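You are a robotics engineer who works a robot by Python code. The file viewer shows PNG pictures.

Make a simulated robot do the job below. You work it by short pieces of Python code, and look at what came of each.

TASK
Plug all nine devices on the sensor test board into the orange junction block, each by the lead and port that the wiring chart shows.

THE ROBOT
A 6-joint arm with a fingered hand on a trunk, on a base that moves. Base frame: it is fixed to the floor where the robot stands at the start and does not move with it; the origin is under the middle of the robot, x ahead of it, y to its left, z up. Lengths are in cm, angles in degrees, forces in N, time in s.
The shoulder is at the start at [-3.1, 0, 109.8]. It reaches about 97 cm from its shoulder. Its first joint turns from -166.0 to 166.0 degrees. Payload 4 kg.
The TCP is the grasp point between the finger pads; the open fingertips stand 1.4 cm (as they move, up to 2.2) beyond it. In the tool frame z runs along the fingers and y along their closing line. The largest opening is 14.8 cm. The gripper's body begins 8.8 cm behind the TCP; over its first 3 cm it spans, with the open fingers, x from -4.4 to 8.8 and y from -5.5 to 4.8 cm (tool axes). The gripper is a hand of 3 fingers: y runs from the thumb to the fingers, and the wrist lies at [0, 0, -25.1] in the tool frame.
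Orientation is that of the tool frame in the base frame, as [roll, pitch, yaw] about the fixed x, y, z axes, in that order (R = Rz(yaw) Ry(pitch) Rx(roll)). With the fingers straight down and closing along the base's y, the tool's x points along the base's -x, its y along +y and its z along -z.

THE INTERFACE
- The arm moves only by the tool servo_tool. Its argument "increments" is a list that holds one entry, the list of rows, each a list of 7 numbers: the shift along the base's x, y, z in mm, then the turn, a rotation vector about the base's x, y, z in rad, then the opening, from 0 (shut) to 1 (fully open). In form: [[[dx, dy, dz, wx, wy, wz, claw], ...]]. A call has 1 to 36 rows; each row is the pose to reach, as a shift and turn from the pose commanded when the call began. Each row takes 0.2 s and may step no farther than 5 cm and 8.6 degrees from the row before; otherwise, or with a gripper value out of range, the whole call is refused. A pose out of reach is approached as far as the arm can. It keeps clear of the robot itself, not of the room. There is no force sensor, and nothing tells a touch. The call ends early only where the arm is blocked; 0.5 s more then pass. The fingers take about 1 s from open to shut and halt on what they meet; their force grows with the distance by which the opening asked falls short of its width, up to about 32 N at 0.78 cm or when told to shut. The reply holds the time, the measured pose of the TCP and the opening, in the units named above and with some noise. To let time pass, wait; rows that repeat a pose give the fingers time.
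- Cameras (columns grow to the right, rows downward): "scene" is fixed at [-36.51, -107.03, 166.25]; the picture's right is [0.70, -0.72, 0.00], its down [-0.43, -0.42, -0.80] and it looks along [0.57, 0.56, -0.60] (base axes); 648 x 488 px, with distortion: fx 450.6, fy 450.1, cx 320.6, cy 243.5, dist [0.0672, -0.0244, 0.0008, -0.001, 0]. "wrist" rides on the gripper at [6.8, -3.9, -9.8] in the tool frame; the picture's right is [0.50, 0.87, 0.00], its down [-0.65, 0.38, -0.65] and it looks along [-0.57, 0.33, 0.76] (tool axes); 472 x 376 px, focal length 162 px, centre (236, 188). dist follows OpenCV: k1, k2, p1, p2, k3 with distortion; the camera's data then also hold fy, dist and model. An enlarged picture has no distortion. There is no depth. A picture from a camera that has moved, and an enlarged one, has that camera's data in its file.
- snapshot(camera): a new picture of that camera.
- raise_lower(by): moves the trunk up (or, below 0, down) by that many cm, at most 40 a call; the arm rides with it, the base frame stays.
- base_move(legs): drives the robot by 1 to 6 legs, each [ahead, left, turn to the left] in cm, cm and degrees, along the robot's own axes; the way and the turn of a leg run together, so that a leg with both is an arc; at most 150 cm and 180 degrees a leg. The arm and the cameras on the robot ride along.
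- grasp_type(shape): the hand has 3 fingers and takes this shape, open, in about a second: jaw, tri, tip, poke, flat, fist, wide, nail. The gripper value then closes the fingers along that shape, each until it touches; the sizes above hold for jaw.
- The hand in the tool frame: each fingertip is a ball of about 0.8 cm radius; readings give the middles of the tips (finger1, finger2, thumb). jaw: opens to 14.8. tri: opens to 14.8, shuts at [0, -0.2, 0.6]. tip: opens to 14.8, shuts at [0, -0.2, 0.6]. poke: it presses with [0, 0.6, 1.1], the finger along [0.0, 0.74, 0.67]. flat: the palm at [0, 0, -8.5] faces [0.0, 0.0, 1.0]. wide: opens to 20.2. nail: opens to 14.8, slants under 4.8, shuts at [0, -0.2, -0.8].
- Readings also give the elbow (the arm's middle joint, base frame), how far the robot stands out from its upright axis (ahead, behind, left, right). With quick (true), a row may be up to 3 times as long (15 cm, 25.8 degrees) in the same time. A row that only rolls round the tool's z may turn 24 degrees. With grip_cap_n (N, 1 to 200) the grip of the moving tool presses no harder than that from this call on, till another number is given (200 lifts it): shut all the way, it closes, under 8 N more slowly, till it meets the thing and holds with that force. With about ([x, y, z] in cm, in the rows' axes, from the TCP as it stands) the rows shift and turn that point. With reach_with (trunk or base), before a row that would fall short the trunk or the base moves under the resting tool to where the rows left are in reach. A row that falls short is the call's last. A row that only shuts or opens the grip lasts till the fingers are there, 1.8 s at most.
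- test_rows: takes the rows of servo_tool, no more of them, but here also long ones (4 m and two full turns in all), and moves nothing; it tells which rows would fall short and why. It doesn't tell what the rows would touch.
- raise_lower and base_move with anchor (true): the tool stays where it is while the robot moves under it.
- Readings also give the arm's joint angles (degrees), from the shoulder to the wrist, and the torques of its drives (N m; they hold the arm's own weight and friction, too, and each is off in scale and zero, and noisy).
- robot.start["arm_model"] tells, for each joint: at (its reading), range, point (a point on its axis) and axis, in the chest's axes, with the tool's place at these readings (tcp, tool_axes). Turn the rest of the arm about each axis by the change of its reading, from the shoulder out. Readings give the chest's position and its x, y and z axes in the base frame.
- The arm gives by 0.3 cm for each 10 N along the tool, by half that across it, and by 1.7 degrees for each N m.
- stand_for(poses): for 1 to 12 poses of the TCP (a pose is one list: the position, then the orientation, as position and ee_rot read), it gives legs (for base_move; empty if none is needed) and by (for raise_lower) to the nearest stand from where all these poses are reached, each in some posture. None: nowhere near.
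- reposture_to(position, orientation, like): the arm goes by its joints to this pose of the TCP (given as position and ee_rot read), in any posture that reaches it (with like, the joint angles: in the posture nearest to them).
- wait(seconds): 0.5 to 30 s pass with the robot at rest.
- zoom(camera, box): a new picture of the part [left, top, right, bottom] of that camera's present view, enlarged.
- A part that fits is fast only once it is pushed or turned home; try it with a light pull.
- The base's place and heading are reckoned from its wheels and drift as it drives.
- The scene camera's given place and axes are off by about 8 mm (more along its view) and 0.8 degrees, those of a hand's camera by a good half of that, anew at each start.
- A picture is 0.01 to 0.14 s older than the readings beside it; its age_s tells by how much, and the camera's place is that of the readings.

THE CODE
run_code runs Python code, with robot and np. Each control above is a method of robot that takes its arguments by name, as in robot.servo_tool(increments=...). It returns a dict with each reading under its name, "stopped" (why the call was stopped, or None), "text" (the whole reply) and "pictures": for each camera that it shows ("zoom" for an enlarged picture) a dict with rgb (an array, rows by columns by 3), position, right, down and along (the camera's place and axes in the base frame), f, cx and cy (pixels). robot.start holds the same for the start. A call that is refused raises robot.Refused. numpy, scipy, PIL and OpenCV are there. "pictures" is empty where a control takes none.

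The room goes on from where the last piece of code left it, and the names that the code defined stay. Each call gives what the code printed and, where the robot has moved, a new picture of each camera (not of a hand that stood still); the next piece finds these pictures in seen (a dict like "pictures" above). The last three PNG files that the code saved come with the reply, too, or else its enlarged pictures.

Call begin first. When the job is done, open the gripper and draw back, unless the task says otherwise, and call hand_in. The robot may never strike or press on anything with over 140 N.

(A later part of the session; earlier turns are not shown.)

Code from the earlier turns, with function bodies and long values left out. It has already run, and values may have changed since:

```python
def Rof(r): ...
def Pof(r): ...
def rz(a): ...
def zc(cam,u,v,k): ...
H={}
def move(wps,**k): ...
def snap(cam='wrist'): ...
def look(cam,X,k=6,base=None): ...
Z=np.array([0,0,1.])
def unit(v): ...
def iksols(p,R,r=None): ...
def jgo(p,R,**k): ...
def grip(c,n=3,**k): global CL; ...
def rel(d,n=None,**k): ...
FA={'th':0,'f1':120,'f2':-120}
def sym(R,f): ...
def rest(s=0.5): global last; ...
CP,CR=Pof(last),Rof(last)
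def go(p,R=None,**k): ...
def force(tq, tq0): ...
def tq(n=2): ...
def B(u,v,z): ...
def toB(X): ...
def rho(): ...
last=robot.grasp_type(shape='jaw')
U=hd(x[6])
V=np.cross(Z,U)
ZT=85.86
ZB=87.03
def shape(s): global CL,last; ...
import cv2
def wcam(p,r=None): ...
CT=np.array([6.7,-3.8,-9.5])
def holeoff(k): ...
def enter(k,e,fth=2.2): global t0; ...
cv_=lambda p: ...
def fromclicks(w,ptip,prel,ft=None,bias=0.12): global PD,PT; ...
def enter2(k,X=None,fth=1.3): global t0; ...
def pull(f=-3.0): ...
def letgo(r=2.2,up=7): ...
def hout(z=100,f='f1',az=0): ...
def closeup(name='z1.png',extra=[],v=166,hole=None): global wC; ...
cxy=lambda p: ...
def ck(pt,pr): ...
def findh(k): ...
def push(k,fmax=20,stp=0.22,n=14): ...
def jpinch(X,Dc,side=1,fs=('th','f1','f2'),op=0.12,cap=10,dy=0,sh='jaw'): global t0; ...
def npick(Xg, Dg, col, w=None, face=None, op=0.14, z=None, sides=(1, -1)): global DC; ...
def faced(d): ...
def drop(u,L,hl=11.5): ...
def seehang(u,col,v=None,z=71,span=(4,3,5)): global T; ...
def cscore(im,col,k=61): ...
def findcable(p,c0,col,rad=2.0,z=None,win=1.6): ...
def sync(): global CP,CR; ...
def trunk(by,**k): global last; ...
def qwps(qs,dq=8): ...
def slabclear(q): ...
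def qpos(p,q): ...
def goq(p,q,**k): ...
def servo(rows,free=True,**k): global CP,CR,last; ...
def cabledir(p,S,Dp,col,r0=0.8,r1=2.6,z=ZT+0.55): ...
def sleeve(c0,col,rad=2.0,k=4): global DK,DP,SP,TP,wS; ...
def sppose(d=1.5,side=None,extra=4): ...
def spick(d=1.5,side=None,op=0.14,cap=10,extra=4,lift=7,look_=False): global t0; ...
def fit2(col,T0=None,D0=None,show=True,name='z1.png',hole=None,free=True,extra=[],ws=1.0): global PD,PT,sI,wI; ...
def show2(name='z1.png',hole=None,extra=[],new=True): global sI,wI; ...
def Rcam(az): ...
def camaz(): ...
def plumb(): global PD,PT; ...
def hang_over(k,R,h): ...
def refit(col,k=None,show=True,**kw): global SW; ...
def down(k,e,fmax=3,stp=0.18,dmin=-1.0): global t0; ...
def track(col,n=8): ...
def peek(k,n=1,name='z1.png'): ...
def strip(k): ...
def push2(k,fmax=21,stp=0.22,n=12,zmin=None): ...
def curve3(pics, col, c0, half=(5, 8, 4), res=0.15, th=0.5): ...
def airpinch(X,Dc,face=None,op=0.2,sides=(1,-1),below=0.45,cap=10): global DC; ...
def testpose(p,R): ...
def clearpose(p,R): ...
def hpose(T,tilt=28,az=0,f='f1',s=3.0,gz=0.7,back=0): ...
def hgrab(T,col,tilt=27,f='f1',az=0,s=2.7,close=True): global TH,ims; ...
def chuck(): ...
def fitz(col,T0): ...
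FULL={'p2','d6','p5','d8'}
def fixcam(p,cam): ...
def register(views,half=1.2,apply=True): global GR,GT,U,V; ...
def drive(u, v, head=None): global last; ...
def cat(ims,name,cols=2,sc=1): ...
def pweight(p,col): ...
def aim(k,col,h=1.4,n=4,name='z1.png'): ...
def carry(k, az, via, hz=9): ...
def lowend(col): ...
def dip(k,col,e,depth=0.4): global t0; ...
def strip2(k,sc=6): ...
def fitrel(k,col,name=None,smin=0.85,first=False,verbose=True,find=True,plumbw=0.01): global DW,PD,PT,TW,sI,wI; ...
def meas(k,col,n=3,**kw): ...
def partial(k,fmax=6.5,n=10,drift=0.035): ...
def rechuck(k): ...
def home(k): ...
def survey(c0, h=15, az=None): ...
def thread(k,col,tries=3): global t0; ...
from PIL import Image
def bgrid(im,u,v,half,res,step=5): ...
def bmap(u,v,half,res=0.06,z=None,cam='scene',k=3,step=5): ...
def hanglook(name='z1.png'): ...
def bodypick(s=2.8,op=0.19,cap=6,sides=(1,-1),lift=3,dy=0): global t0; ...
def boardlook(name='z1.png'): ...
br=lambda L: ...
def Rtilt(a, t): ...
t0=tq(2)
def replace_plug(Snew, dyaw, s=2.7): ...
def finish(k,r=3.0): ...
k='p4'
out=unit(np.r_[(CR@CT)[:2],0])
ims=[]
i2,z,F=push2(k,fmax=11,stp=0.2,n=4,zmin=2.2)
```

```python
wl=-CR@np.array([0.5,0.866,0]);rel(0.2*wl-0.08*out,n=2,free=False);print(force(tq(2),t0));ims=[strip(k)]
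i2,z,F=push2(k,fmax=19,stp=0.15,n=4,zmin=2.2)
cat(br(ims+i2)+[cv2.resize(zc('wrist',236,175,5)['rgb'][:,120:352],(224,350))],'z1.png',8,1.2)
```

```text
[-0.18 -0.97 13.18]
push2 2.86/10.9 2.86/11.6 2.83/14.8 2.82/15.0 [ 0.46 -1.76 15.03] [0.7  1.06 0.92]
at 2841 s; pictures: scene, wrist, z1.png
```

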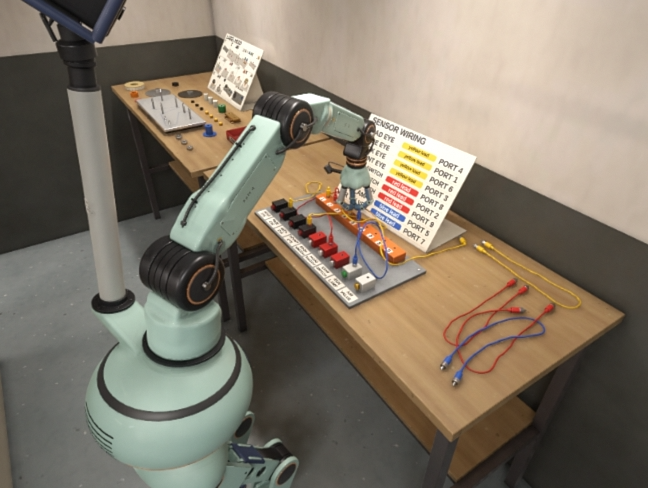

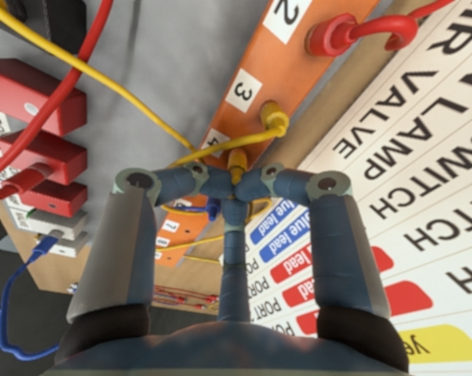

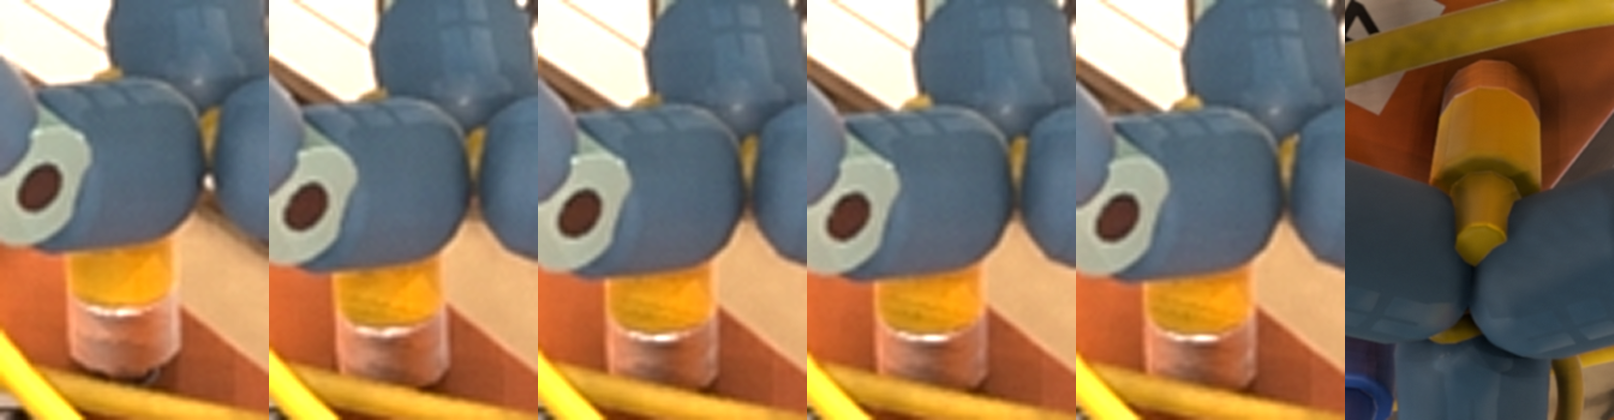

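```python
i2,z,F=push2(k,fmax=20,stp=0.18,n=4,zmin=2.4)
ok=pull();i3=strip(k)
if ok:
    letgo(3.0,8);FULL.add(k);print(force(tq(2),t0))
    go(CP+4*Z-3*V,step=2)
cat(br(i2+[i3,strip(k)]),'z1.png',8,1.2)
Image.fromarray(look('scene',B(26,0,91),3)['rgb']).resize((1200,904)).save('z2.png')
```

```text
push2 2.62/19.2 2.66/22.8 [ 0.13 -3.37 22.82] [0.79 1.05 0.84]
pull 92.70/17.6 92.71/11.0 92.80/4.5 92.98/1.5 93.10/0.7 93.13/-0.2 93.22/-0.7 93.57/-1.0 93.61/-1.5 LOOSE
at 2852 s; pictures: scene, wrist, z1.png, z2.png
```

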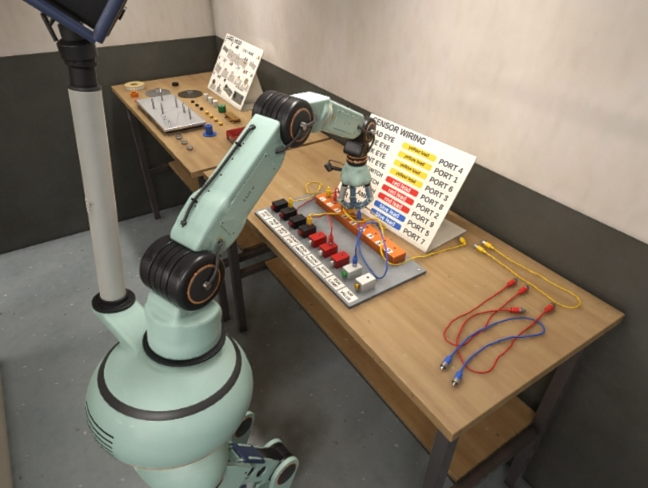

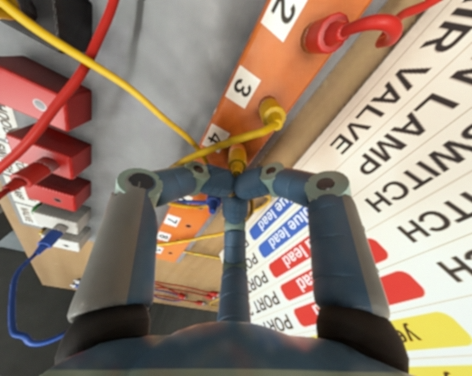

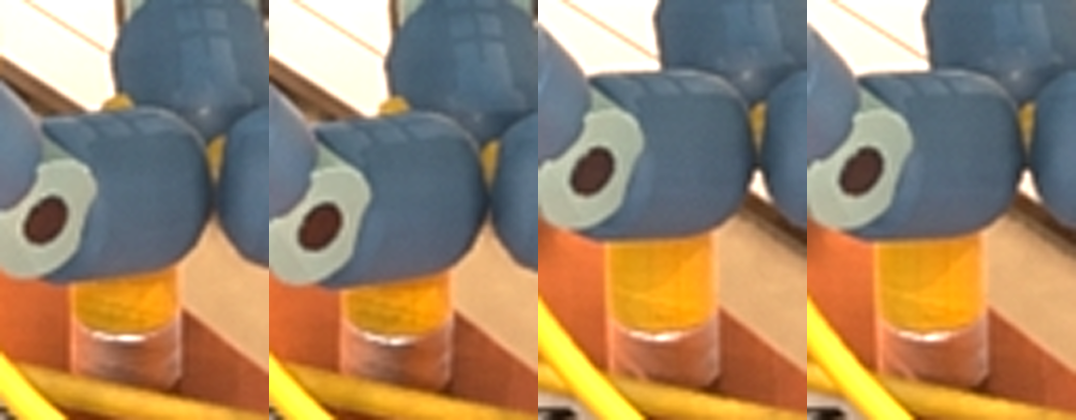

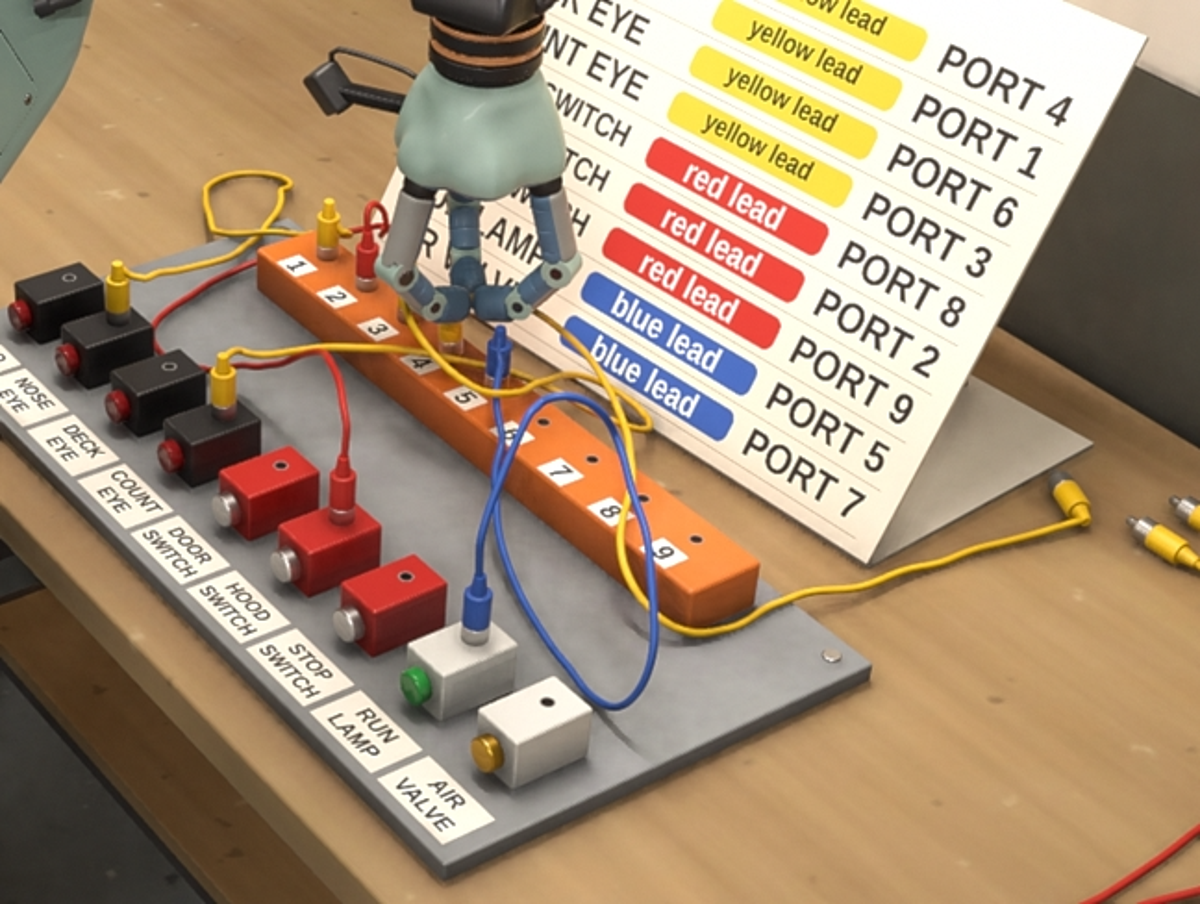

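```python
rel([0,0,-0.7],n=2,free=False);grip(0.165,n=3)
Pc=H[k]+np.array([0.13,-0.16,0])+2.3*Z;go(Pc,step=0.3,free=False);rest();t0=tq(3)
w0=zc('wrist',236,185,4)['rgb'];i0=strip(k)
ims,z,F=home(k);ok=pull()
cat([cv2.resize(w0[:,120:352],(224,350))]+br([i0]+ims+[strip(k)])+[cv2.resize(zc('wrist',236,185,4)['rgb'][:,120:352],(224,350))],'z1.png',8)
```

```text
chuck [1.25 1.41 1.56]
push2 2.35/4.5 2.32/8.0 2.30/12.5 2.32/15.8 2.21/17.3 1.94/18.0 [-1.69  1.65 18.05] [1.11 1.17 1.43]
pull 91.99/12.0 92.19/6.5 92.02/4.0 92.13/0.6 92.27/-1.1 92.35/-1.5 92.54/-1.3 92.65/-2.4 LOOSE
at 2874 s; pictures: scene, wrist, z1.png
```

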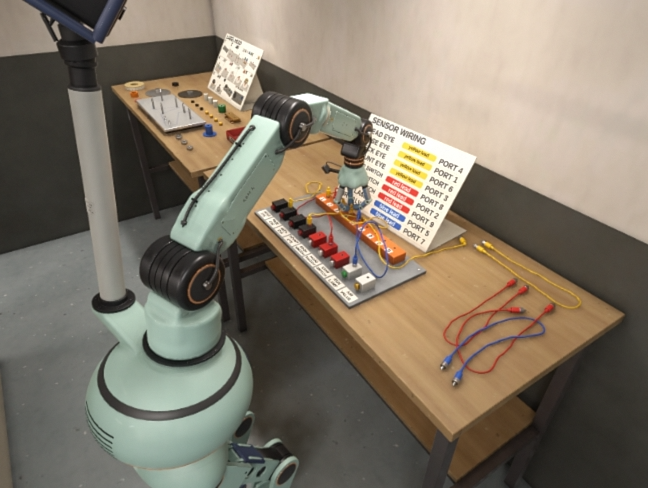

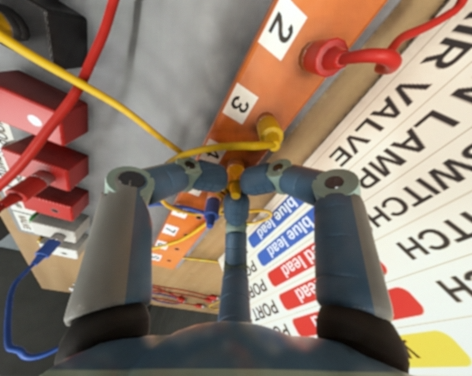

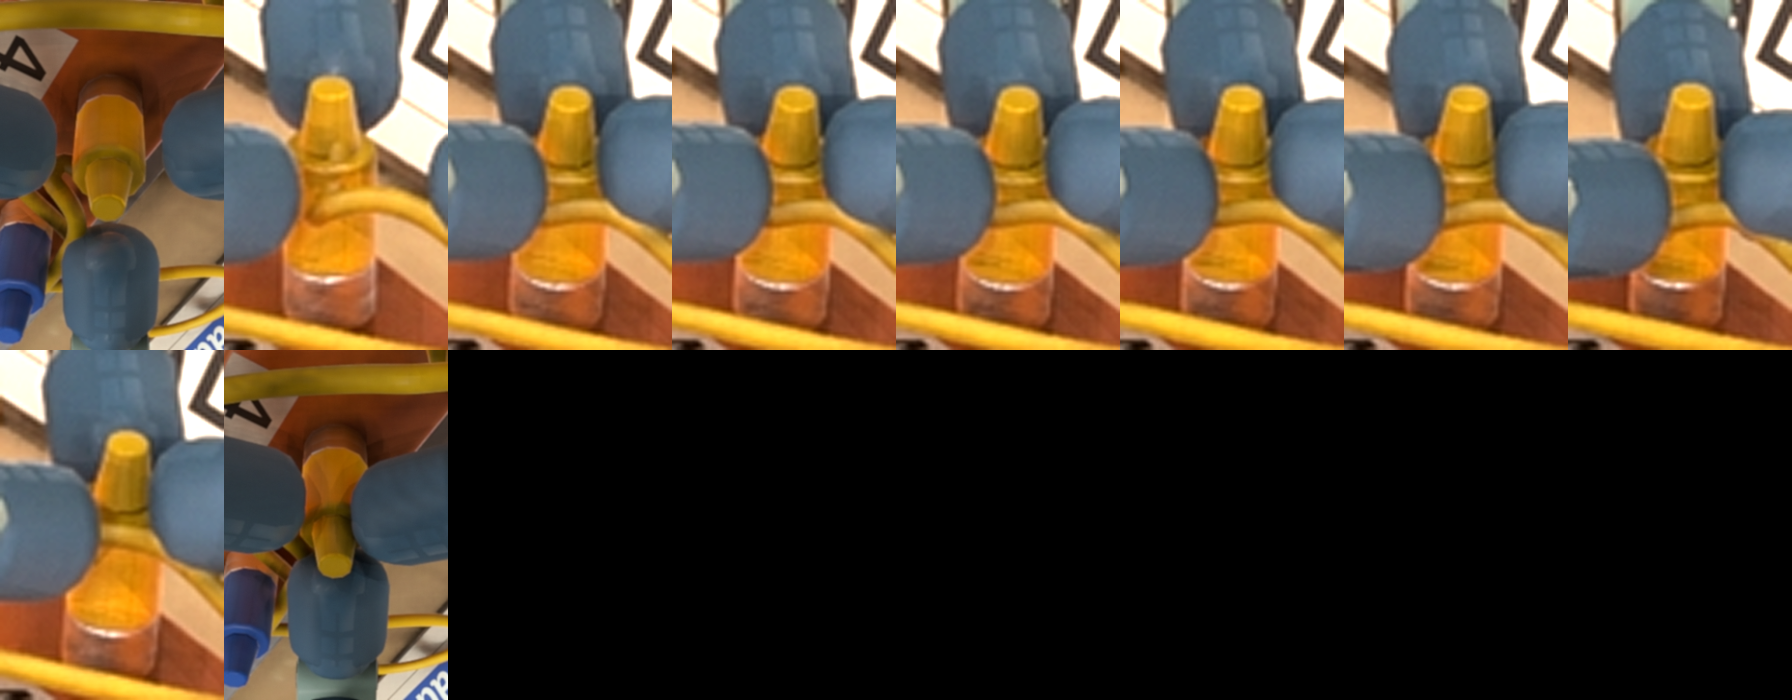

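```python
ims=[strip(k)];log=[]
for i in range(4):
    rel([0,0,0.15],free=False);F=force(tq(2),t0);log.append('%.2f/%.1f'%(Pof(last)[2]-H[k][2],F[2]));ims.append(strip(k))
    if F[2]<-4.5: break
print(log,F,rho());cat(br(ims),'z1.png',8,1.4)
```

```text
['2.65/-3.5', '2.82/-5.8'] [-0.09  0.44 -5.83] [1.33 1.06 1.13]
at 2876 s; pictures: scene, wrist, z1.png
```

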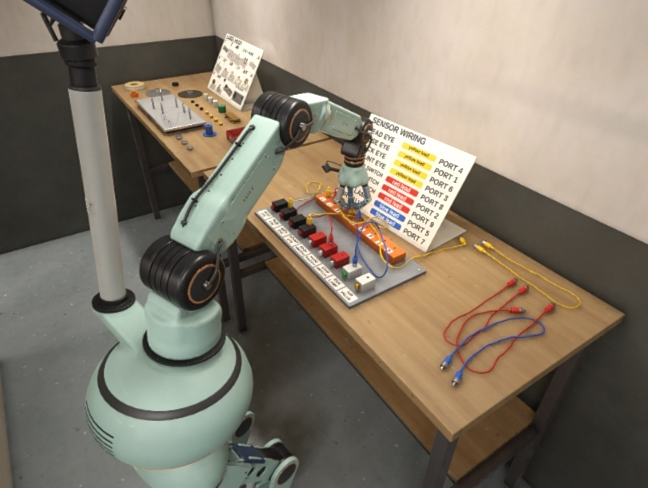

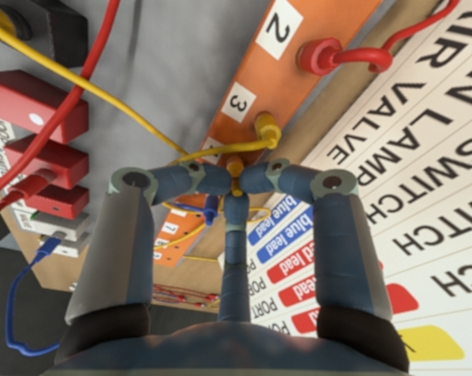

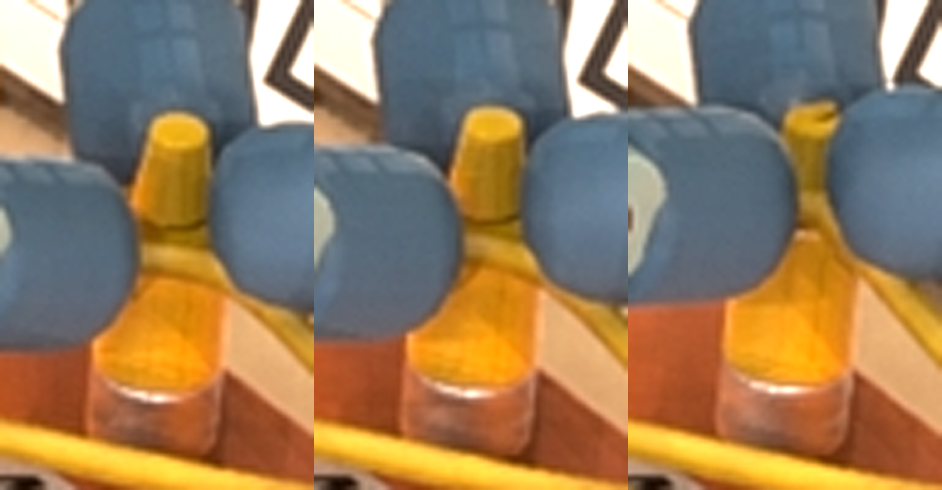

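```python
i2,z,F=push2(k,fmax=17,stp=0.28,n=8,zmin=2.1)
rel([0,0,0.75],n=3,free=False);print(force(tq(2),t0))
letgo(3.0,8);FULL.add(k);print(force(tq(2),t0));go(CP+4*Z-3*V,step=2)
cat(br(i2+[strip(k),strip('p3'),strip('p5')]),'z1.png',9,1)
shape('jaw');jgo(B(26,1,108),Rcam(167),claw=1.0);rest()
w=wcam(snap());cat([bmap(28,4,20,0.05,z=90,cam='wrist',k=2),look('scene',B(28,2,91),3.4)['rgb']],'z2.png',2,1.2)
```

```text
push2 2.84/3.2 2.87/8.3 2.83/13.4 2.63/18.1 [-2.6   2.74 18.15] [1.22 0.99 1.08]
[-2.01  2.58  3.6 ]
[-0.35  0.07  0.59]
at 2891 s; pictures: scene, wrist, z1.png, z2.png
```

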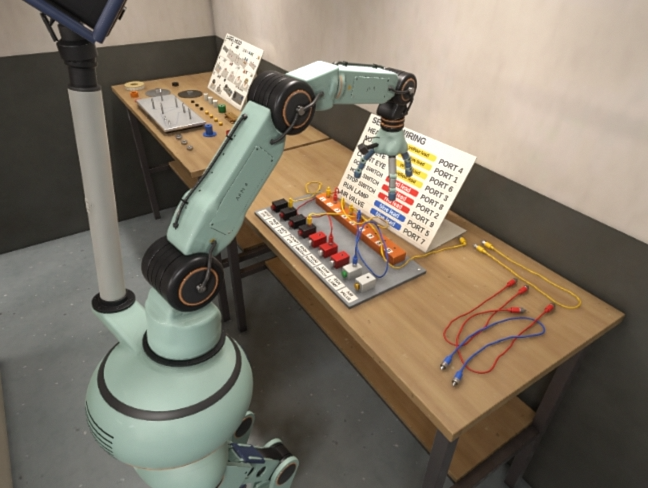

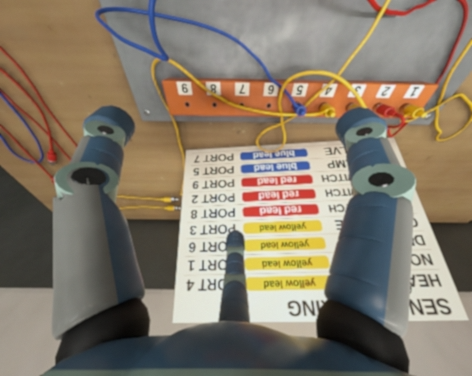

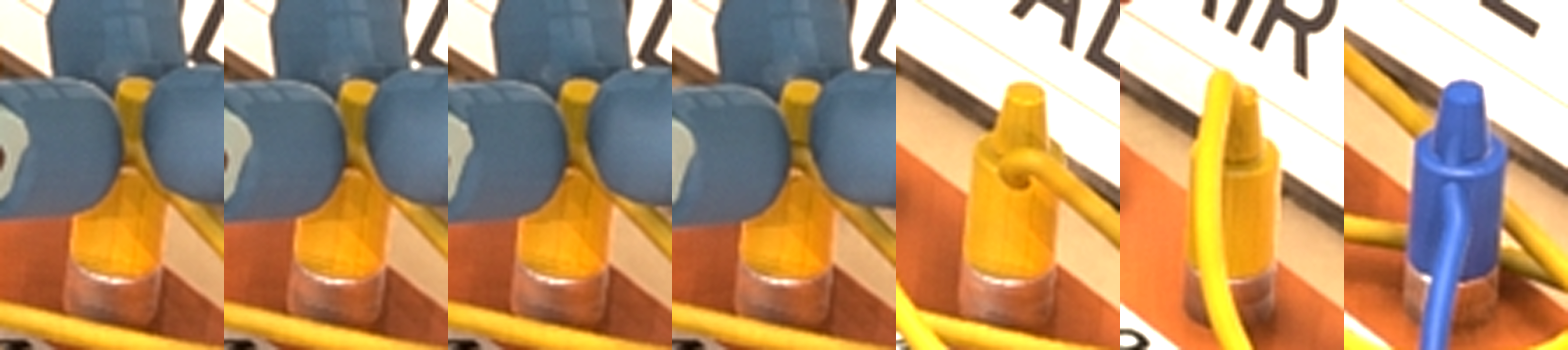

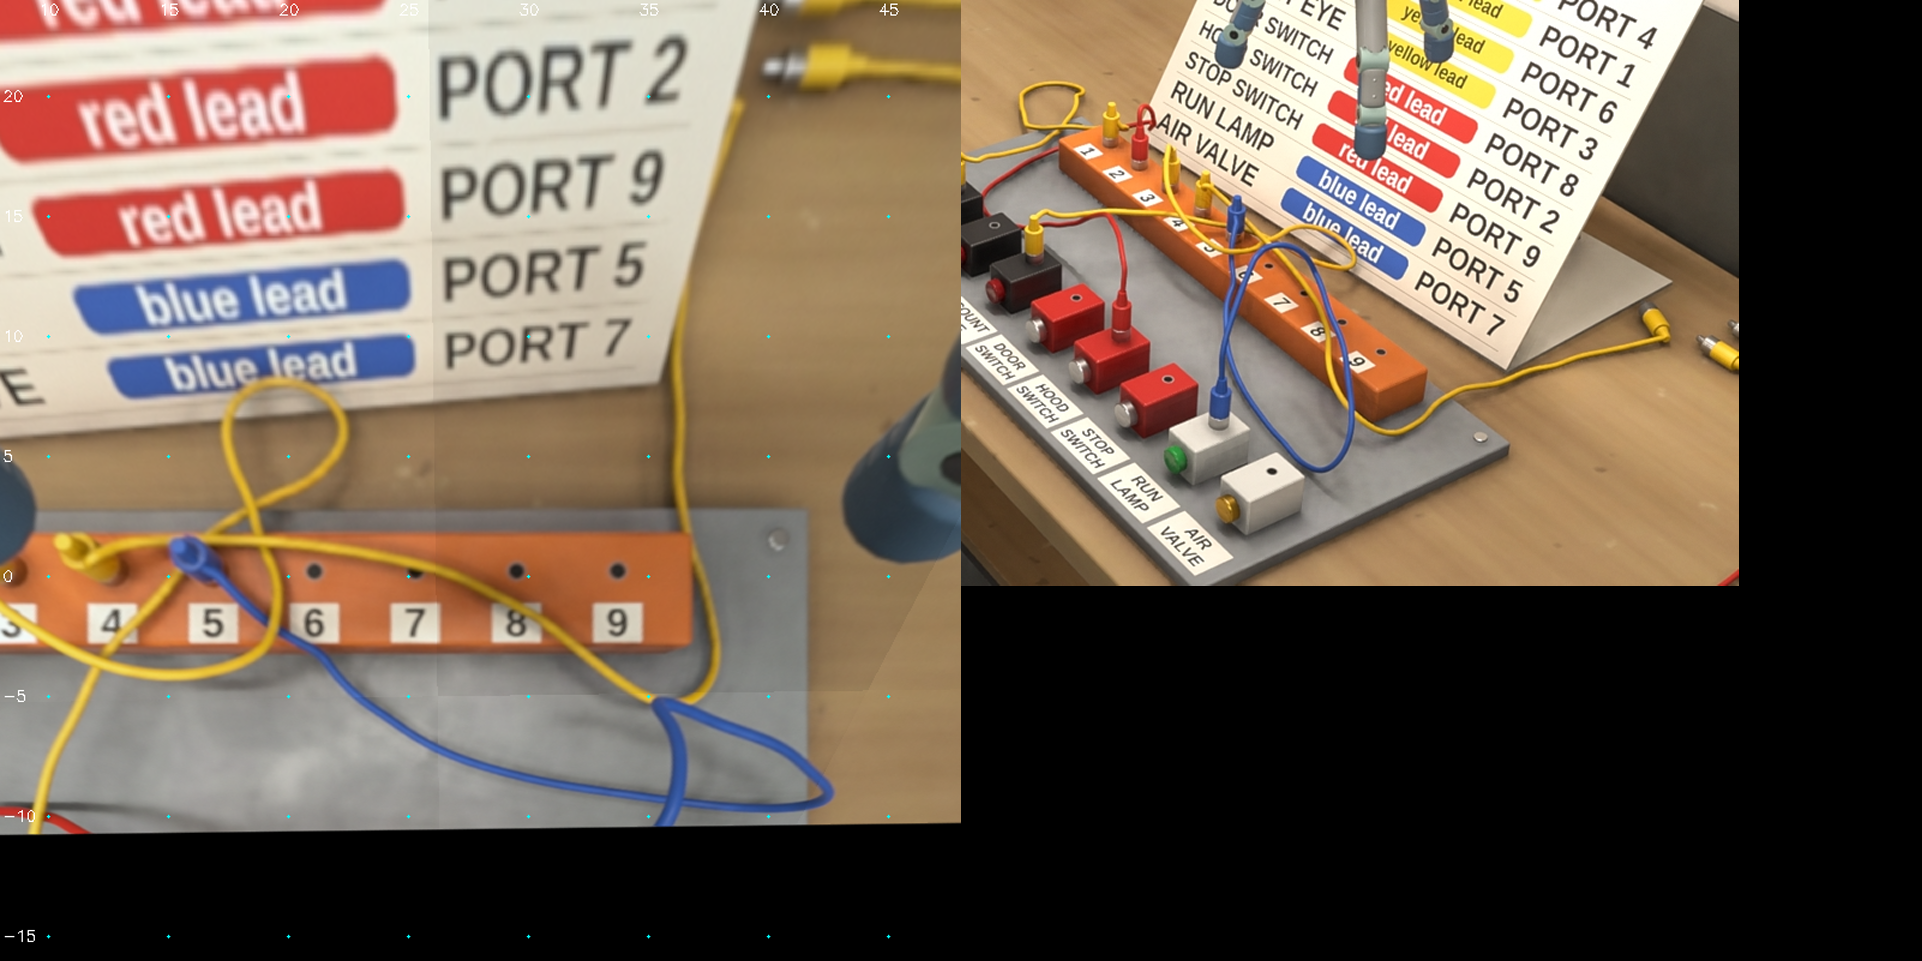

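```python
go(B(44,0,108));go(B(45,4,101));rest()
m=bmap(42,8,18,0.04,z=ZT+0.3,cam='wrist',k=2)
w=wcam(look('wrist',B(38,0,88),2.5));s=look('scene',B(38,0,88),6)
C3=curve3([w,s],'y',B(38,2,88.5),half=(4,9,3),res=0.12);c=np.array([toB(x) for x in C3]);print(c[np.argsort(c[:,1])].round(1).tolist())
cat([m,s['rgb']],'z1.png',2,1.2)
```

```text
[[36.1, -5.4, 89.8], [35.3, -5.3, 90.5], [35.4, -5.3, 89.9], [36.3, -5.3, 89.3], [34.4, -5.0, 90.3], [37.5, -4.9, 88.8], [38.1, -4.3, 88.3], [38.5, -3.5, 87.8], [38.7, -2.5, 87.5], [38.9, -1.7, 87.9], [38.7, -1.6, 87.4], [38.5, -0.8, 87.1], [38.7, -0.6, 87.8], [38.8, 0.2, 88.5], [38.1, 0.4, 86.9], [38.4, 0.5, 87.7], [38.5, 1.0, 88.4], [37.9, 1.5, 87.3], [37.5, 1.8, 86.5], [38.0, 2.0, 88.0], [37.5, 2.6, 87.2], [37.7, 3.0, 87.8], [37.3, 3.6, 87.0], [37.4, 4.3, 87.5], [37.1, 4.9, 86.8], [37.4, 5.7, 87.2], [37.1, 6.2, 86.6], [37.6, 6.8, 87.0], [37.3, 7.3, 86.5], [37.8, 7.9, 86.9], [37.4, 8.4, 86.4], [37.9, 8.8, 87.0], [37.5, 9.4, 86.4], [37.8, 10.0, 86.9], [37.4, 10.5, 86.3], [37.8, 10.9, 86.9]]
at 2894 s; pictures: scene, wrist, z1.png
```

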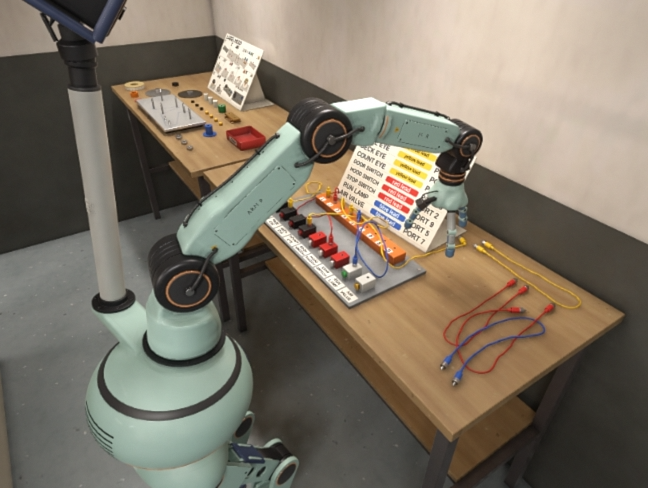

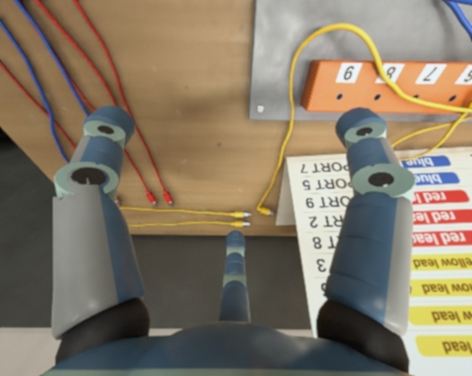

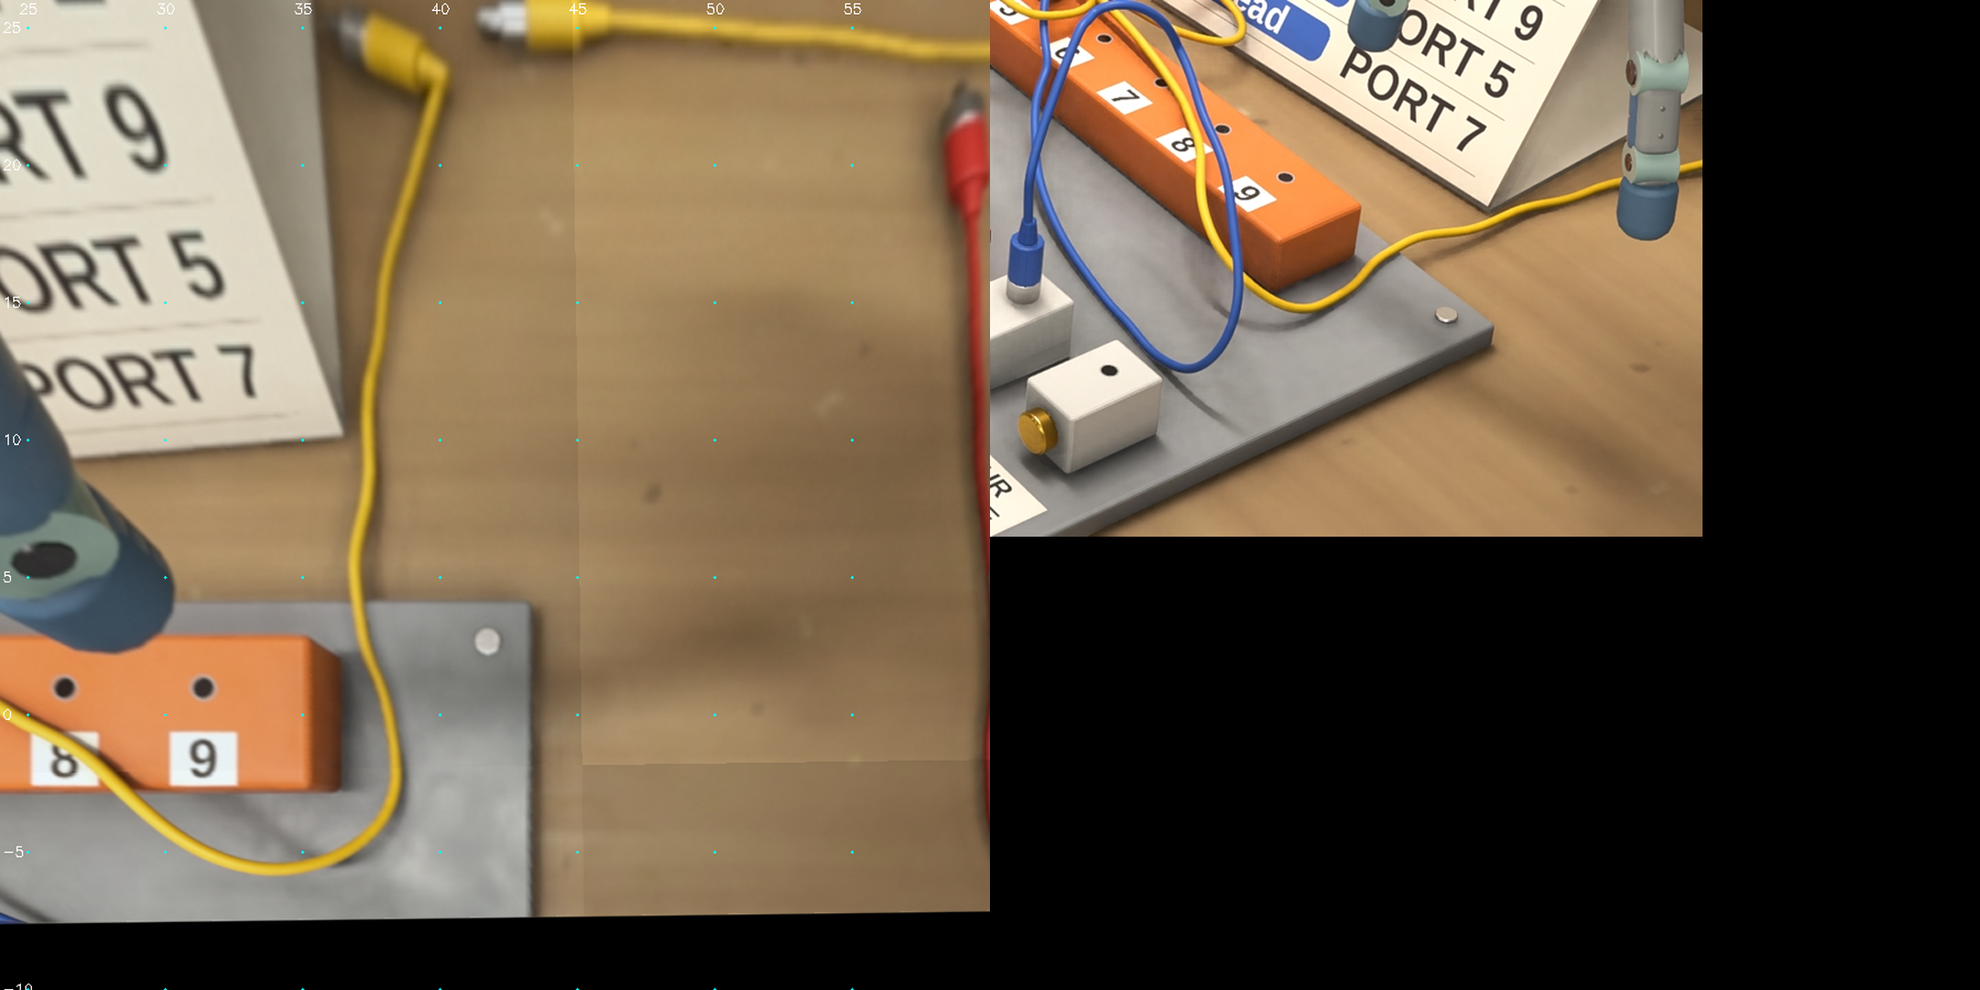

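```python
def postpose(X,a,t=15,op=0.7,camaz_=None):
    # one open jaw fingertip (ball centre) at X; hand's axis lies toward -a; wrist leans toward a
    R0=Rtilt(a,t)@np.diag([-1,-1,1]);tip=R0@np.array([0,-(0.8+7.4*op),0.6]);out=[]
    for ff in FA:
        R=sym(R0,ff);c=R@CT;az=np.degrees(np.arctan2(c[1],c[0]));out.append((abs((az-camaz_+180)%360-180),R))
    R=min(out,key=lambda o:o[0])[1];return X-tip,R
X=B(35.2,-4.1,ZB+1.0);P,R=postpose(X,-U,15,0.7,17);print(iksols(P,R))
go(B(47,0,104));jgo(P+10*Z+2*U+1*V,R,claw=0.7);go(P+5*Z,R);rest()
ft=Pof(last)+np.array(last['fingertips'])@Rof(last).T;print([toB(x).round(1) for x in ft])
cat([zc('wrist',236,150,1.5)['rgb'],look('scene',X+3*Z,6)['rgb'][56:432,88:560]],'z1.png',2,1.5)
```

```text
[ 11.39  31.78   0.    93.37 -17.93  48.05 104.26]
[array([44. ,  1.2, 95.4]), array([44.1, -9.1, 95.4]), array([35.4, -3.9, 93. ])]
at 2902 s; pictures: scene, wrist, z1.png
```

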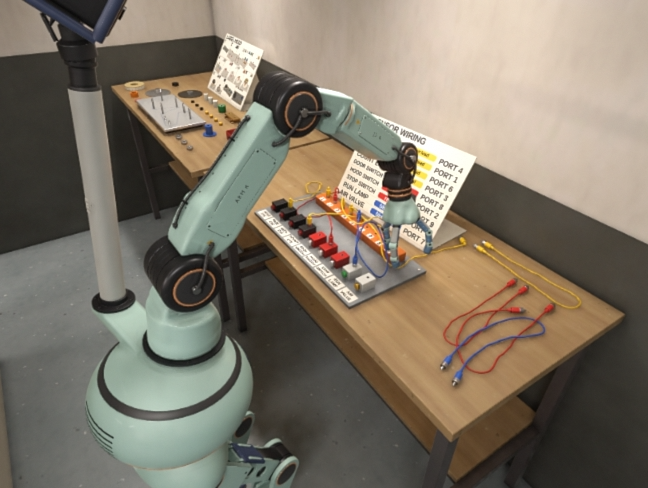

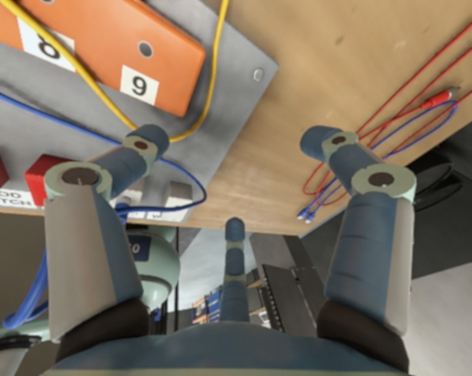

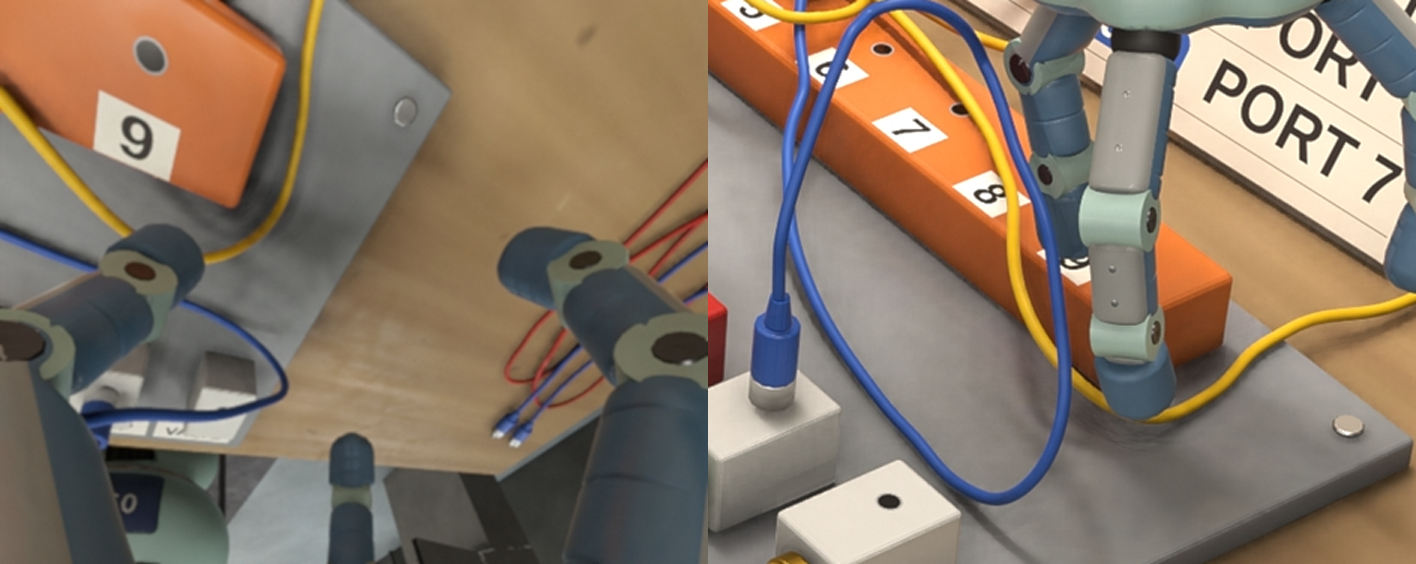

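```python
rel(-0.25*V,free=False);t0=tq(2)
for i in range(4):
    rel([0,0,-1.2],n=3,free=False);F=force(tq(1),t0);print(F)
    if F[2]>2: break
w1=zc('wrist',200,130,2)['rgb']
rel(4*U,n=6,free=False);print(force(tq(1),t0));w2=zc('wrist',200,130,2)['rgb']
cat([w1,w2,look('scene',B(40,2,88),5)['rgb'][56:432,88:560]],'z1.png',3,1.3)
```

```text
[ 0.21 -0.11 -0.47]
[-0.25  0.49  0.68]
[ 0.17 -0.18 -0.25]
[ 0.19 -0.47  0.2 ]
[ 0.37  0.36 -0.52]
at 2909 s; pictures: scene, wrist, z1.png
```

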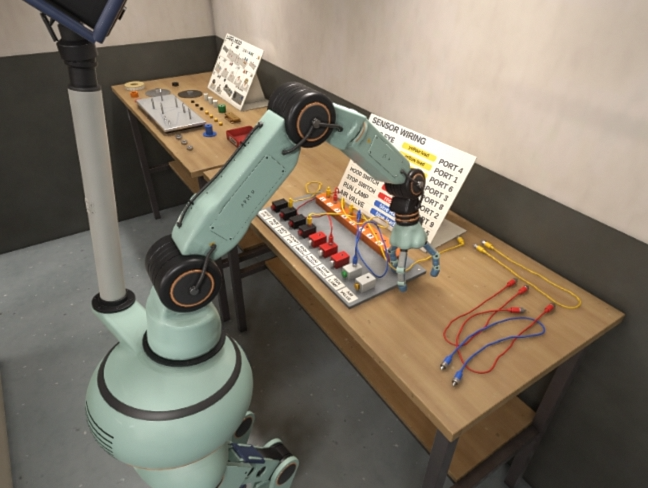

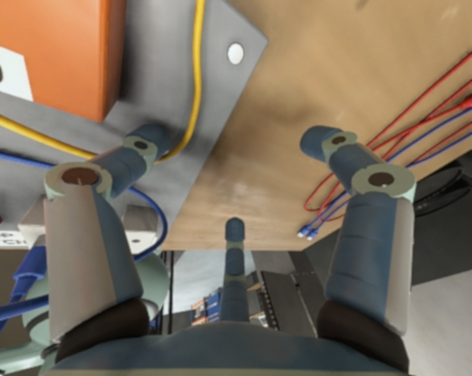

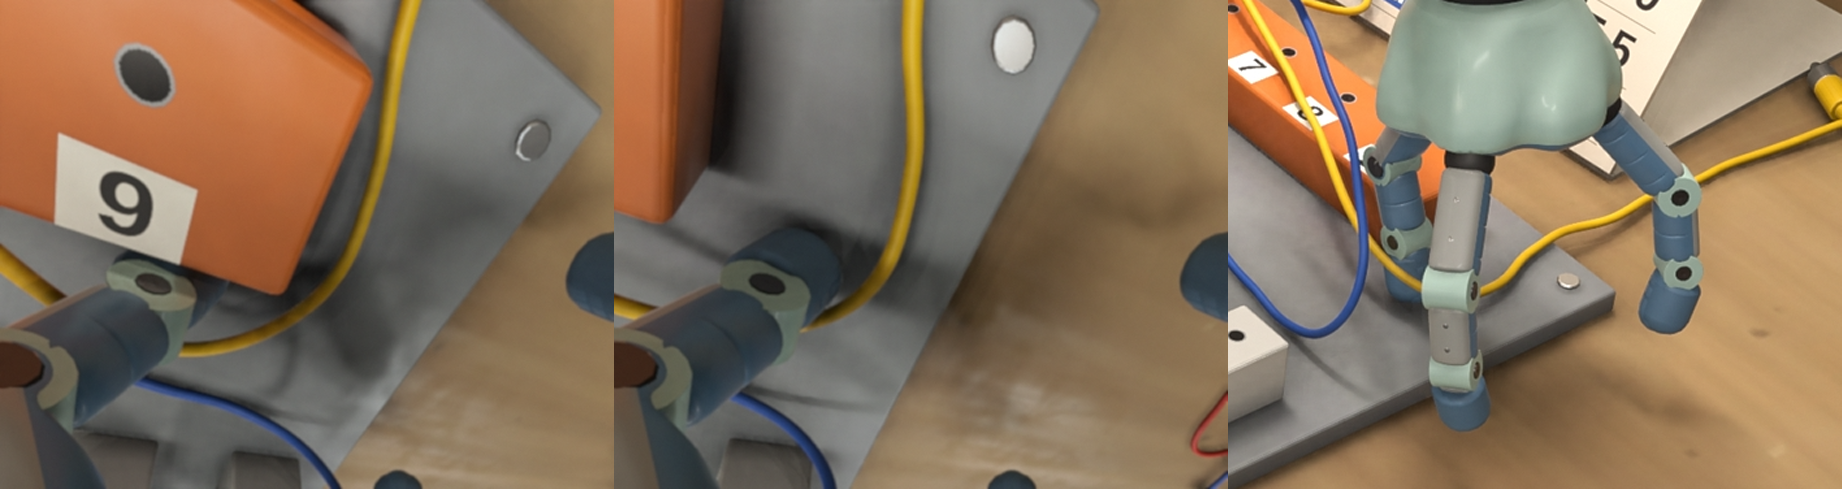

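```python
rel(6*U,n=8,free=False);rel(-1.0*Z+1*U,n=3,free=False);print(force(tq(1),t0));s1=look('scene',B(44,6,88),4)['rgb']
for i in range(3):
    rel(2.6*U-0.3*V,n=4,free=False);F=force(tq(1),t0);print(F)
    if np.linalg.norm(F)>3: break
cat([s1,look('scene',B(44,6,88),4)['rgb']],'z1.png',2,1.3)
```

```text
[ 0.41  1.19 -1.01]
[ 0.23  1.11 -0.9 ]
[ 0.62  0.67 -1.65]
[ 0.3   1.02 -1.79]
at 2917 s; pictures: scene, wrist, z1.png
```

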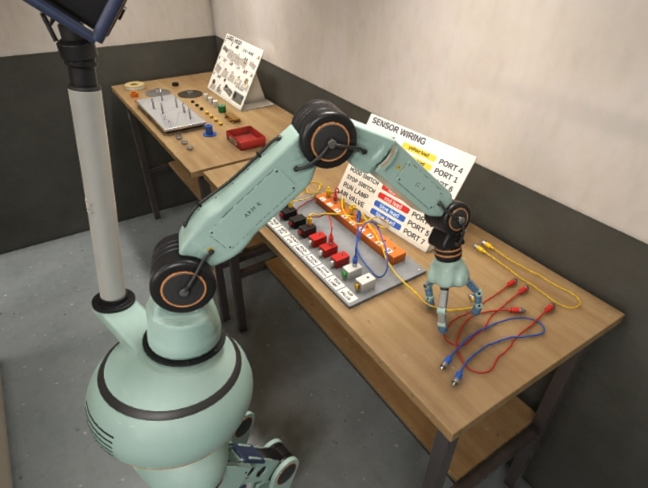

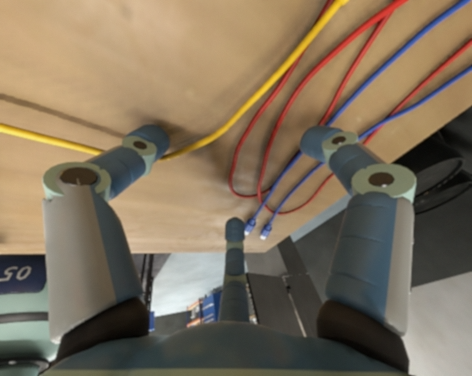

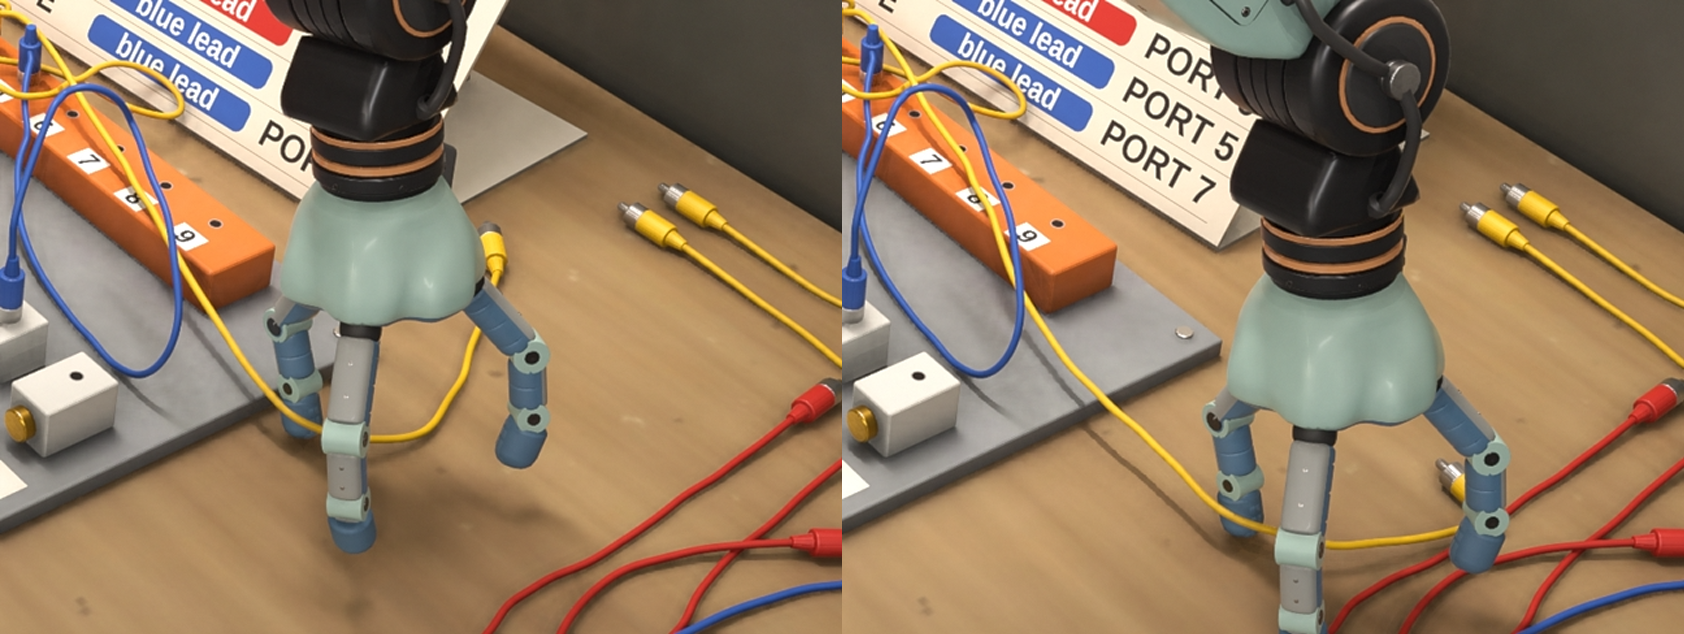

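```python
rel(-4*U+1*V,n=6,free=False);rel([0,0,6],n=5,free=False);rel([0,0,8],n=4)
survey(B(53,0,0),15);Image.fromarray(bmap(54,2,16,0.04,cam='wrist',k=2)).save('z1.png')
```

```text
at 2928 s; pictures: scene, wrist, z1.png
```

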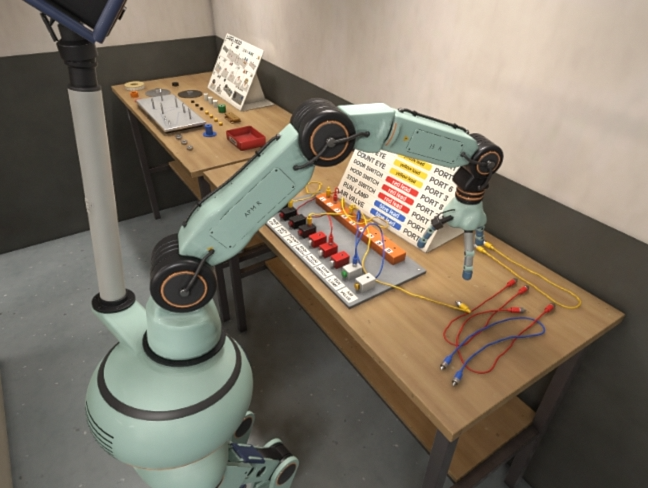

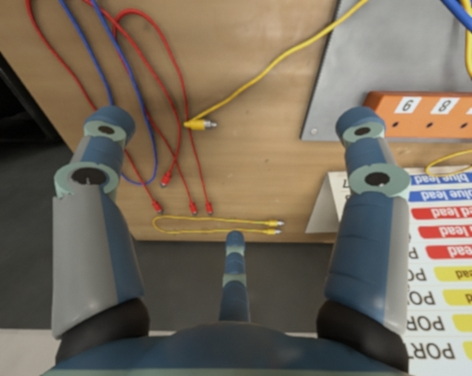

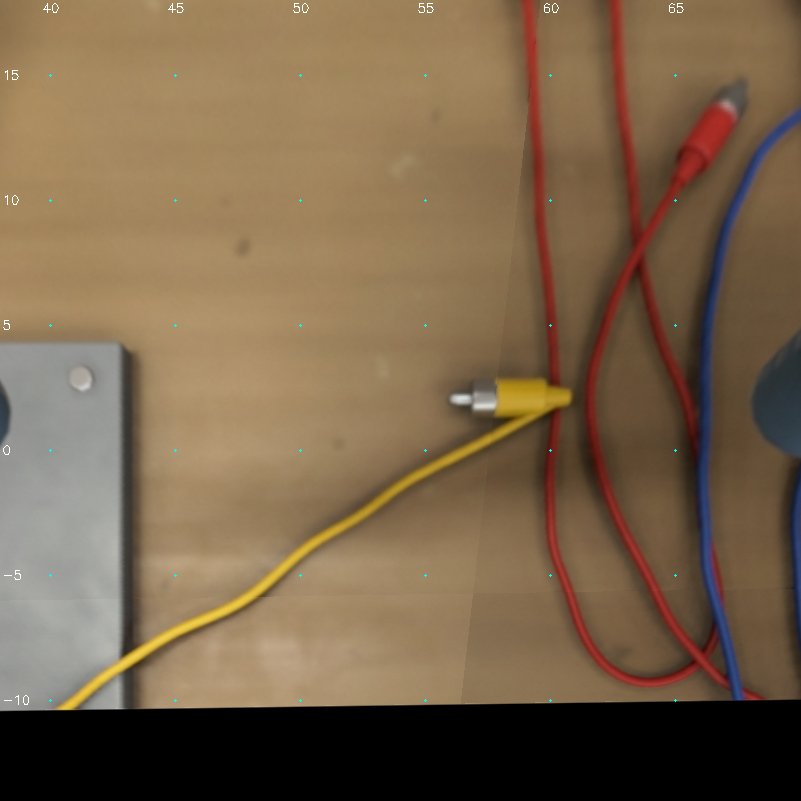

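```python
w=wcam(look('wrist',B(55,-0.7,ZT),3))
X=npick(B(55.3,-0.6,ZT),U+0.5*V,'y',w=w,face=unit(0.5*U+V),op=0.13)
move([(B(52,0,92),CR),(B(50,1,97),rz(30)@CR)],step=1.2,astep=5);rest(2);a=look('scene',CP-5*Z,5)['rgb']
move([(B(50.5,1,94),CR),(B(49.5,-1.5,90),CR),(B(48.8,-4,86.8),CR)],step=0.7,free=False);rest()
cat([a,look('scene',CP+2*V,5)['rgb']],'z1.png',2,1.2)
```

```text
cable [ 47.91 -71.69  86.06] [ 0.25 -0.97 -0.  ] sd 0.11 turn 36 (np.float64(82.0912046752429), 1, 'f1')
npinch f1 z 85.96 F 4.5 [0.96 1.03 0.84] 0.17
at 2951 s; pictures: scene, wrist, z1.png
```

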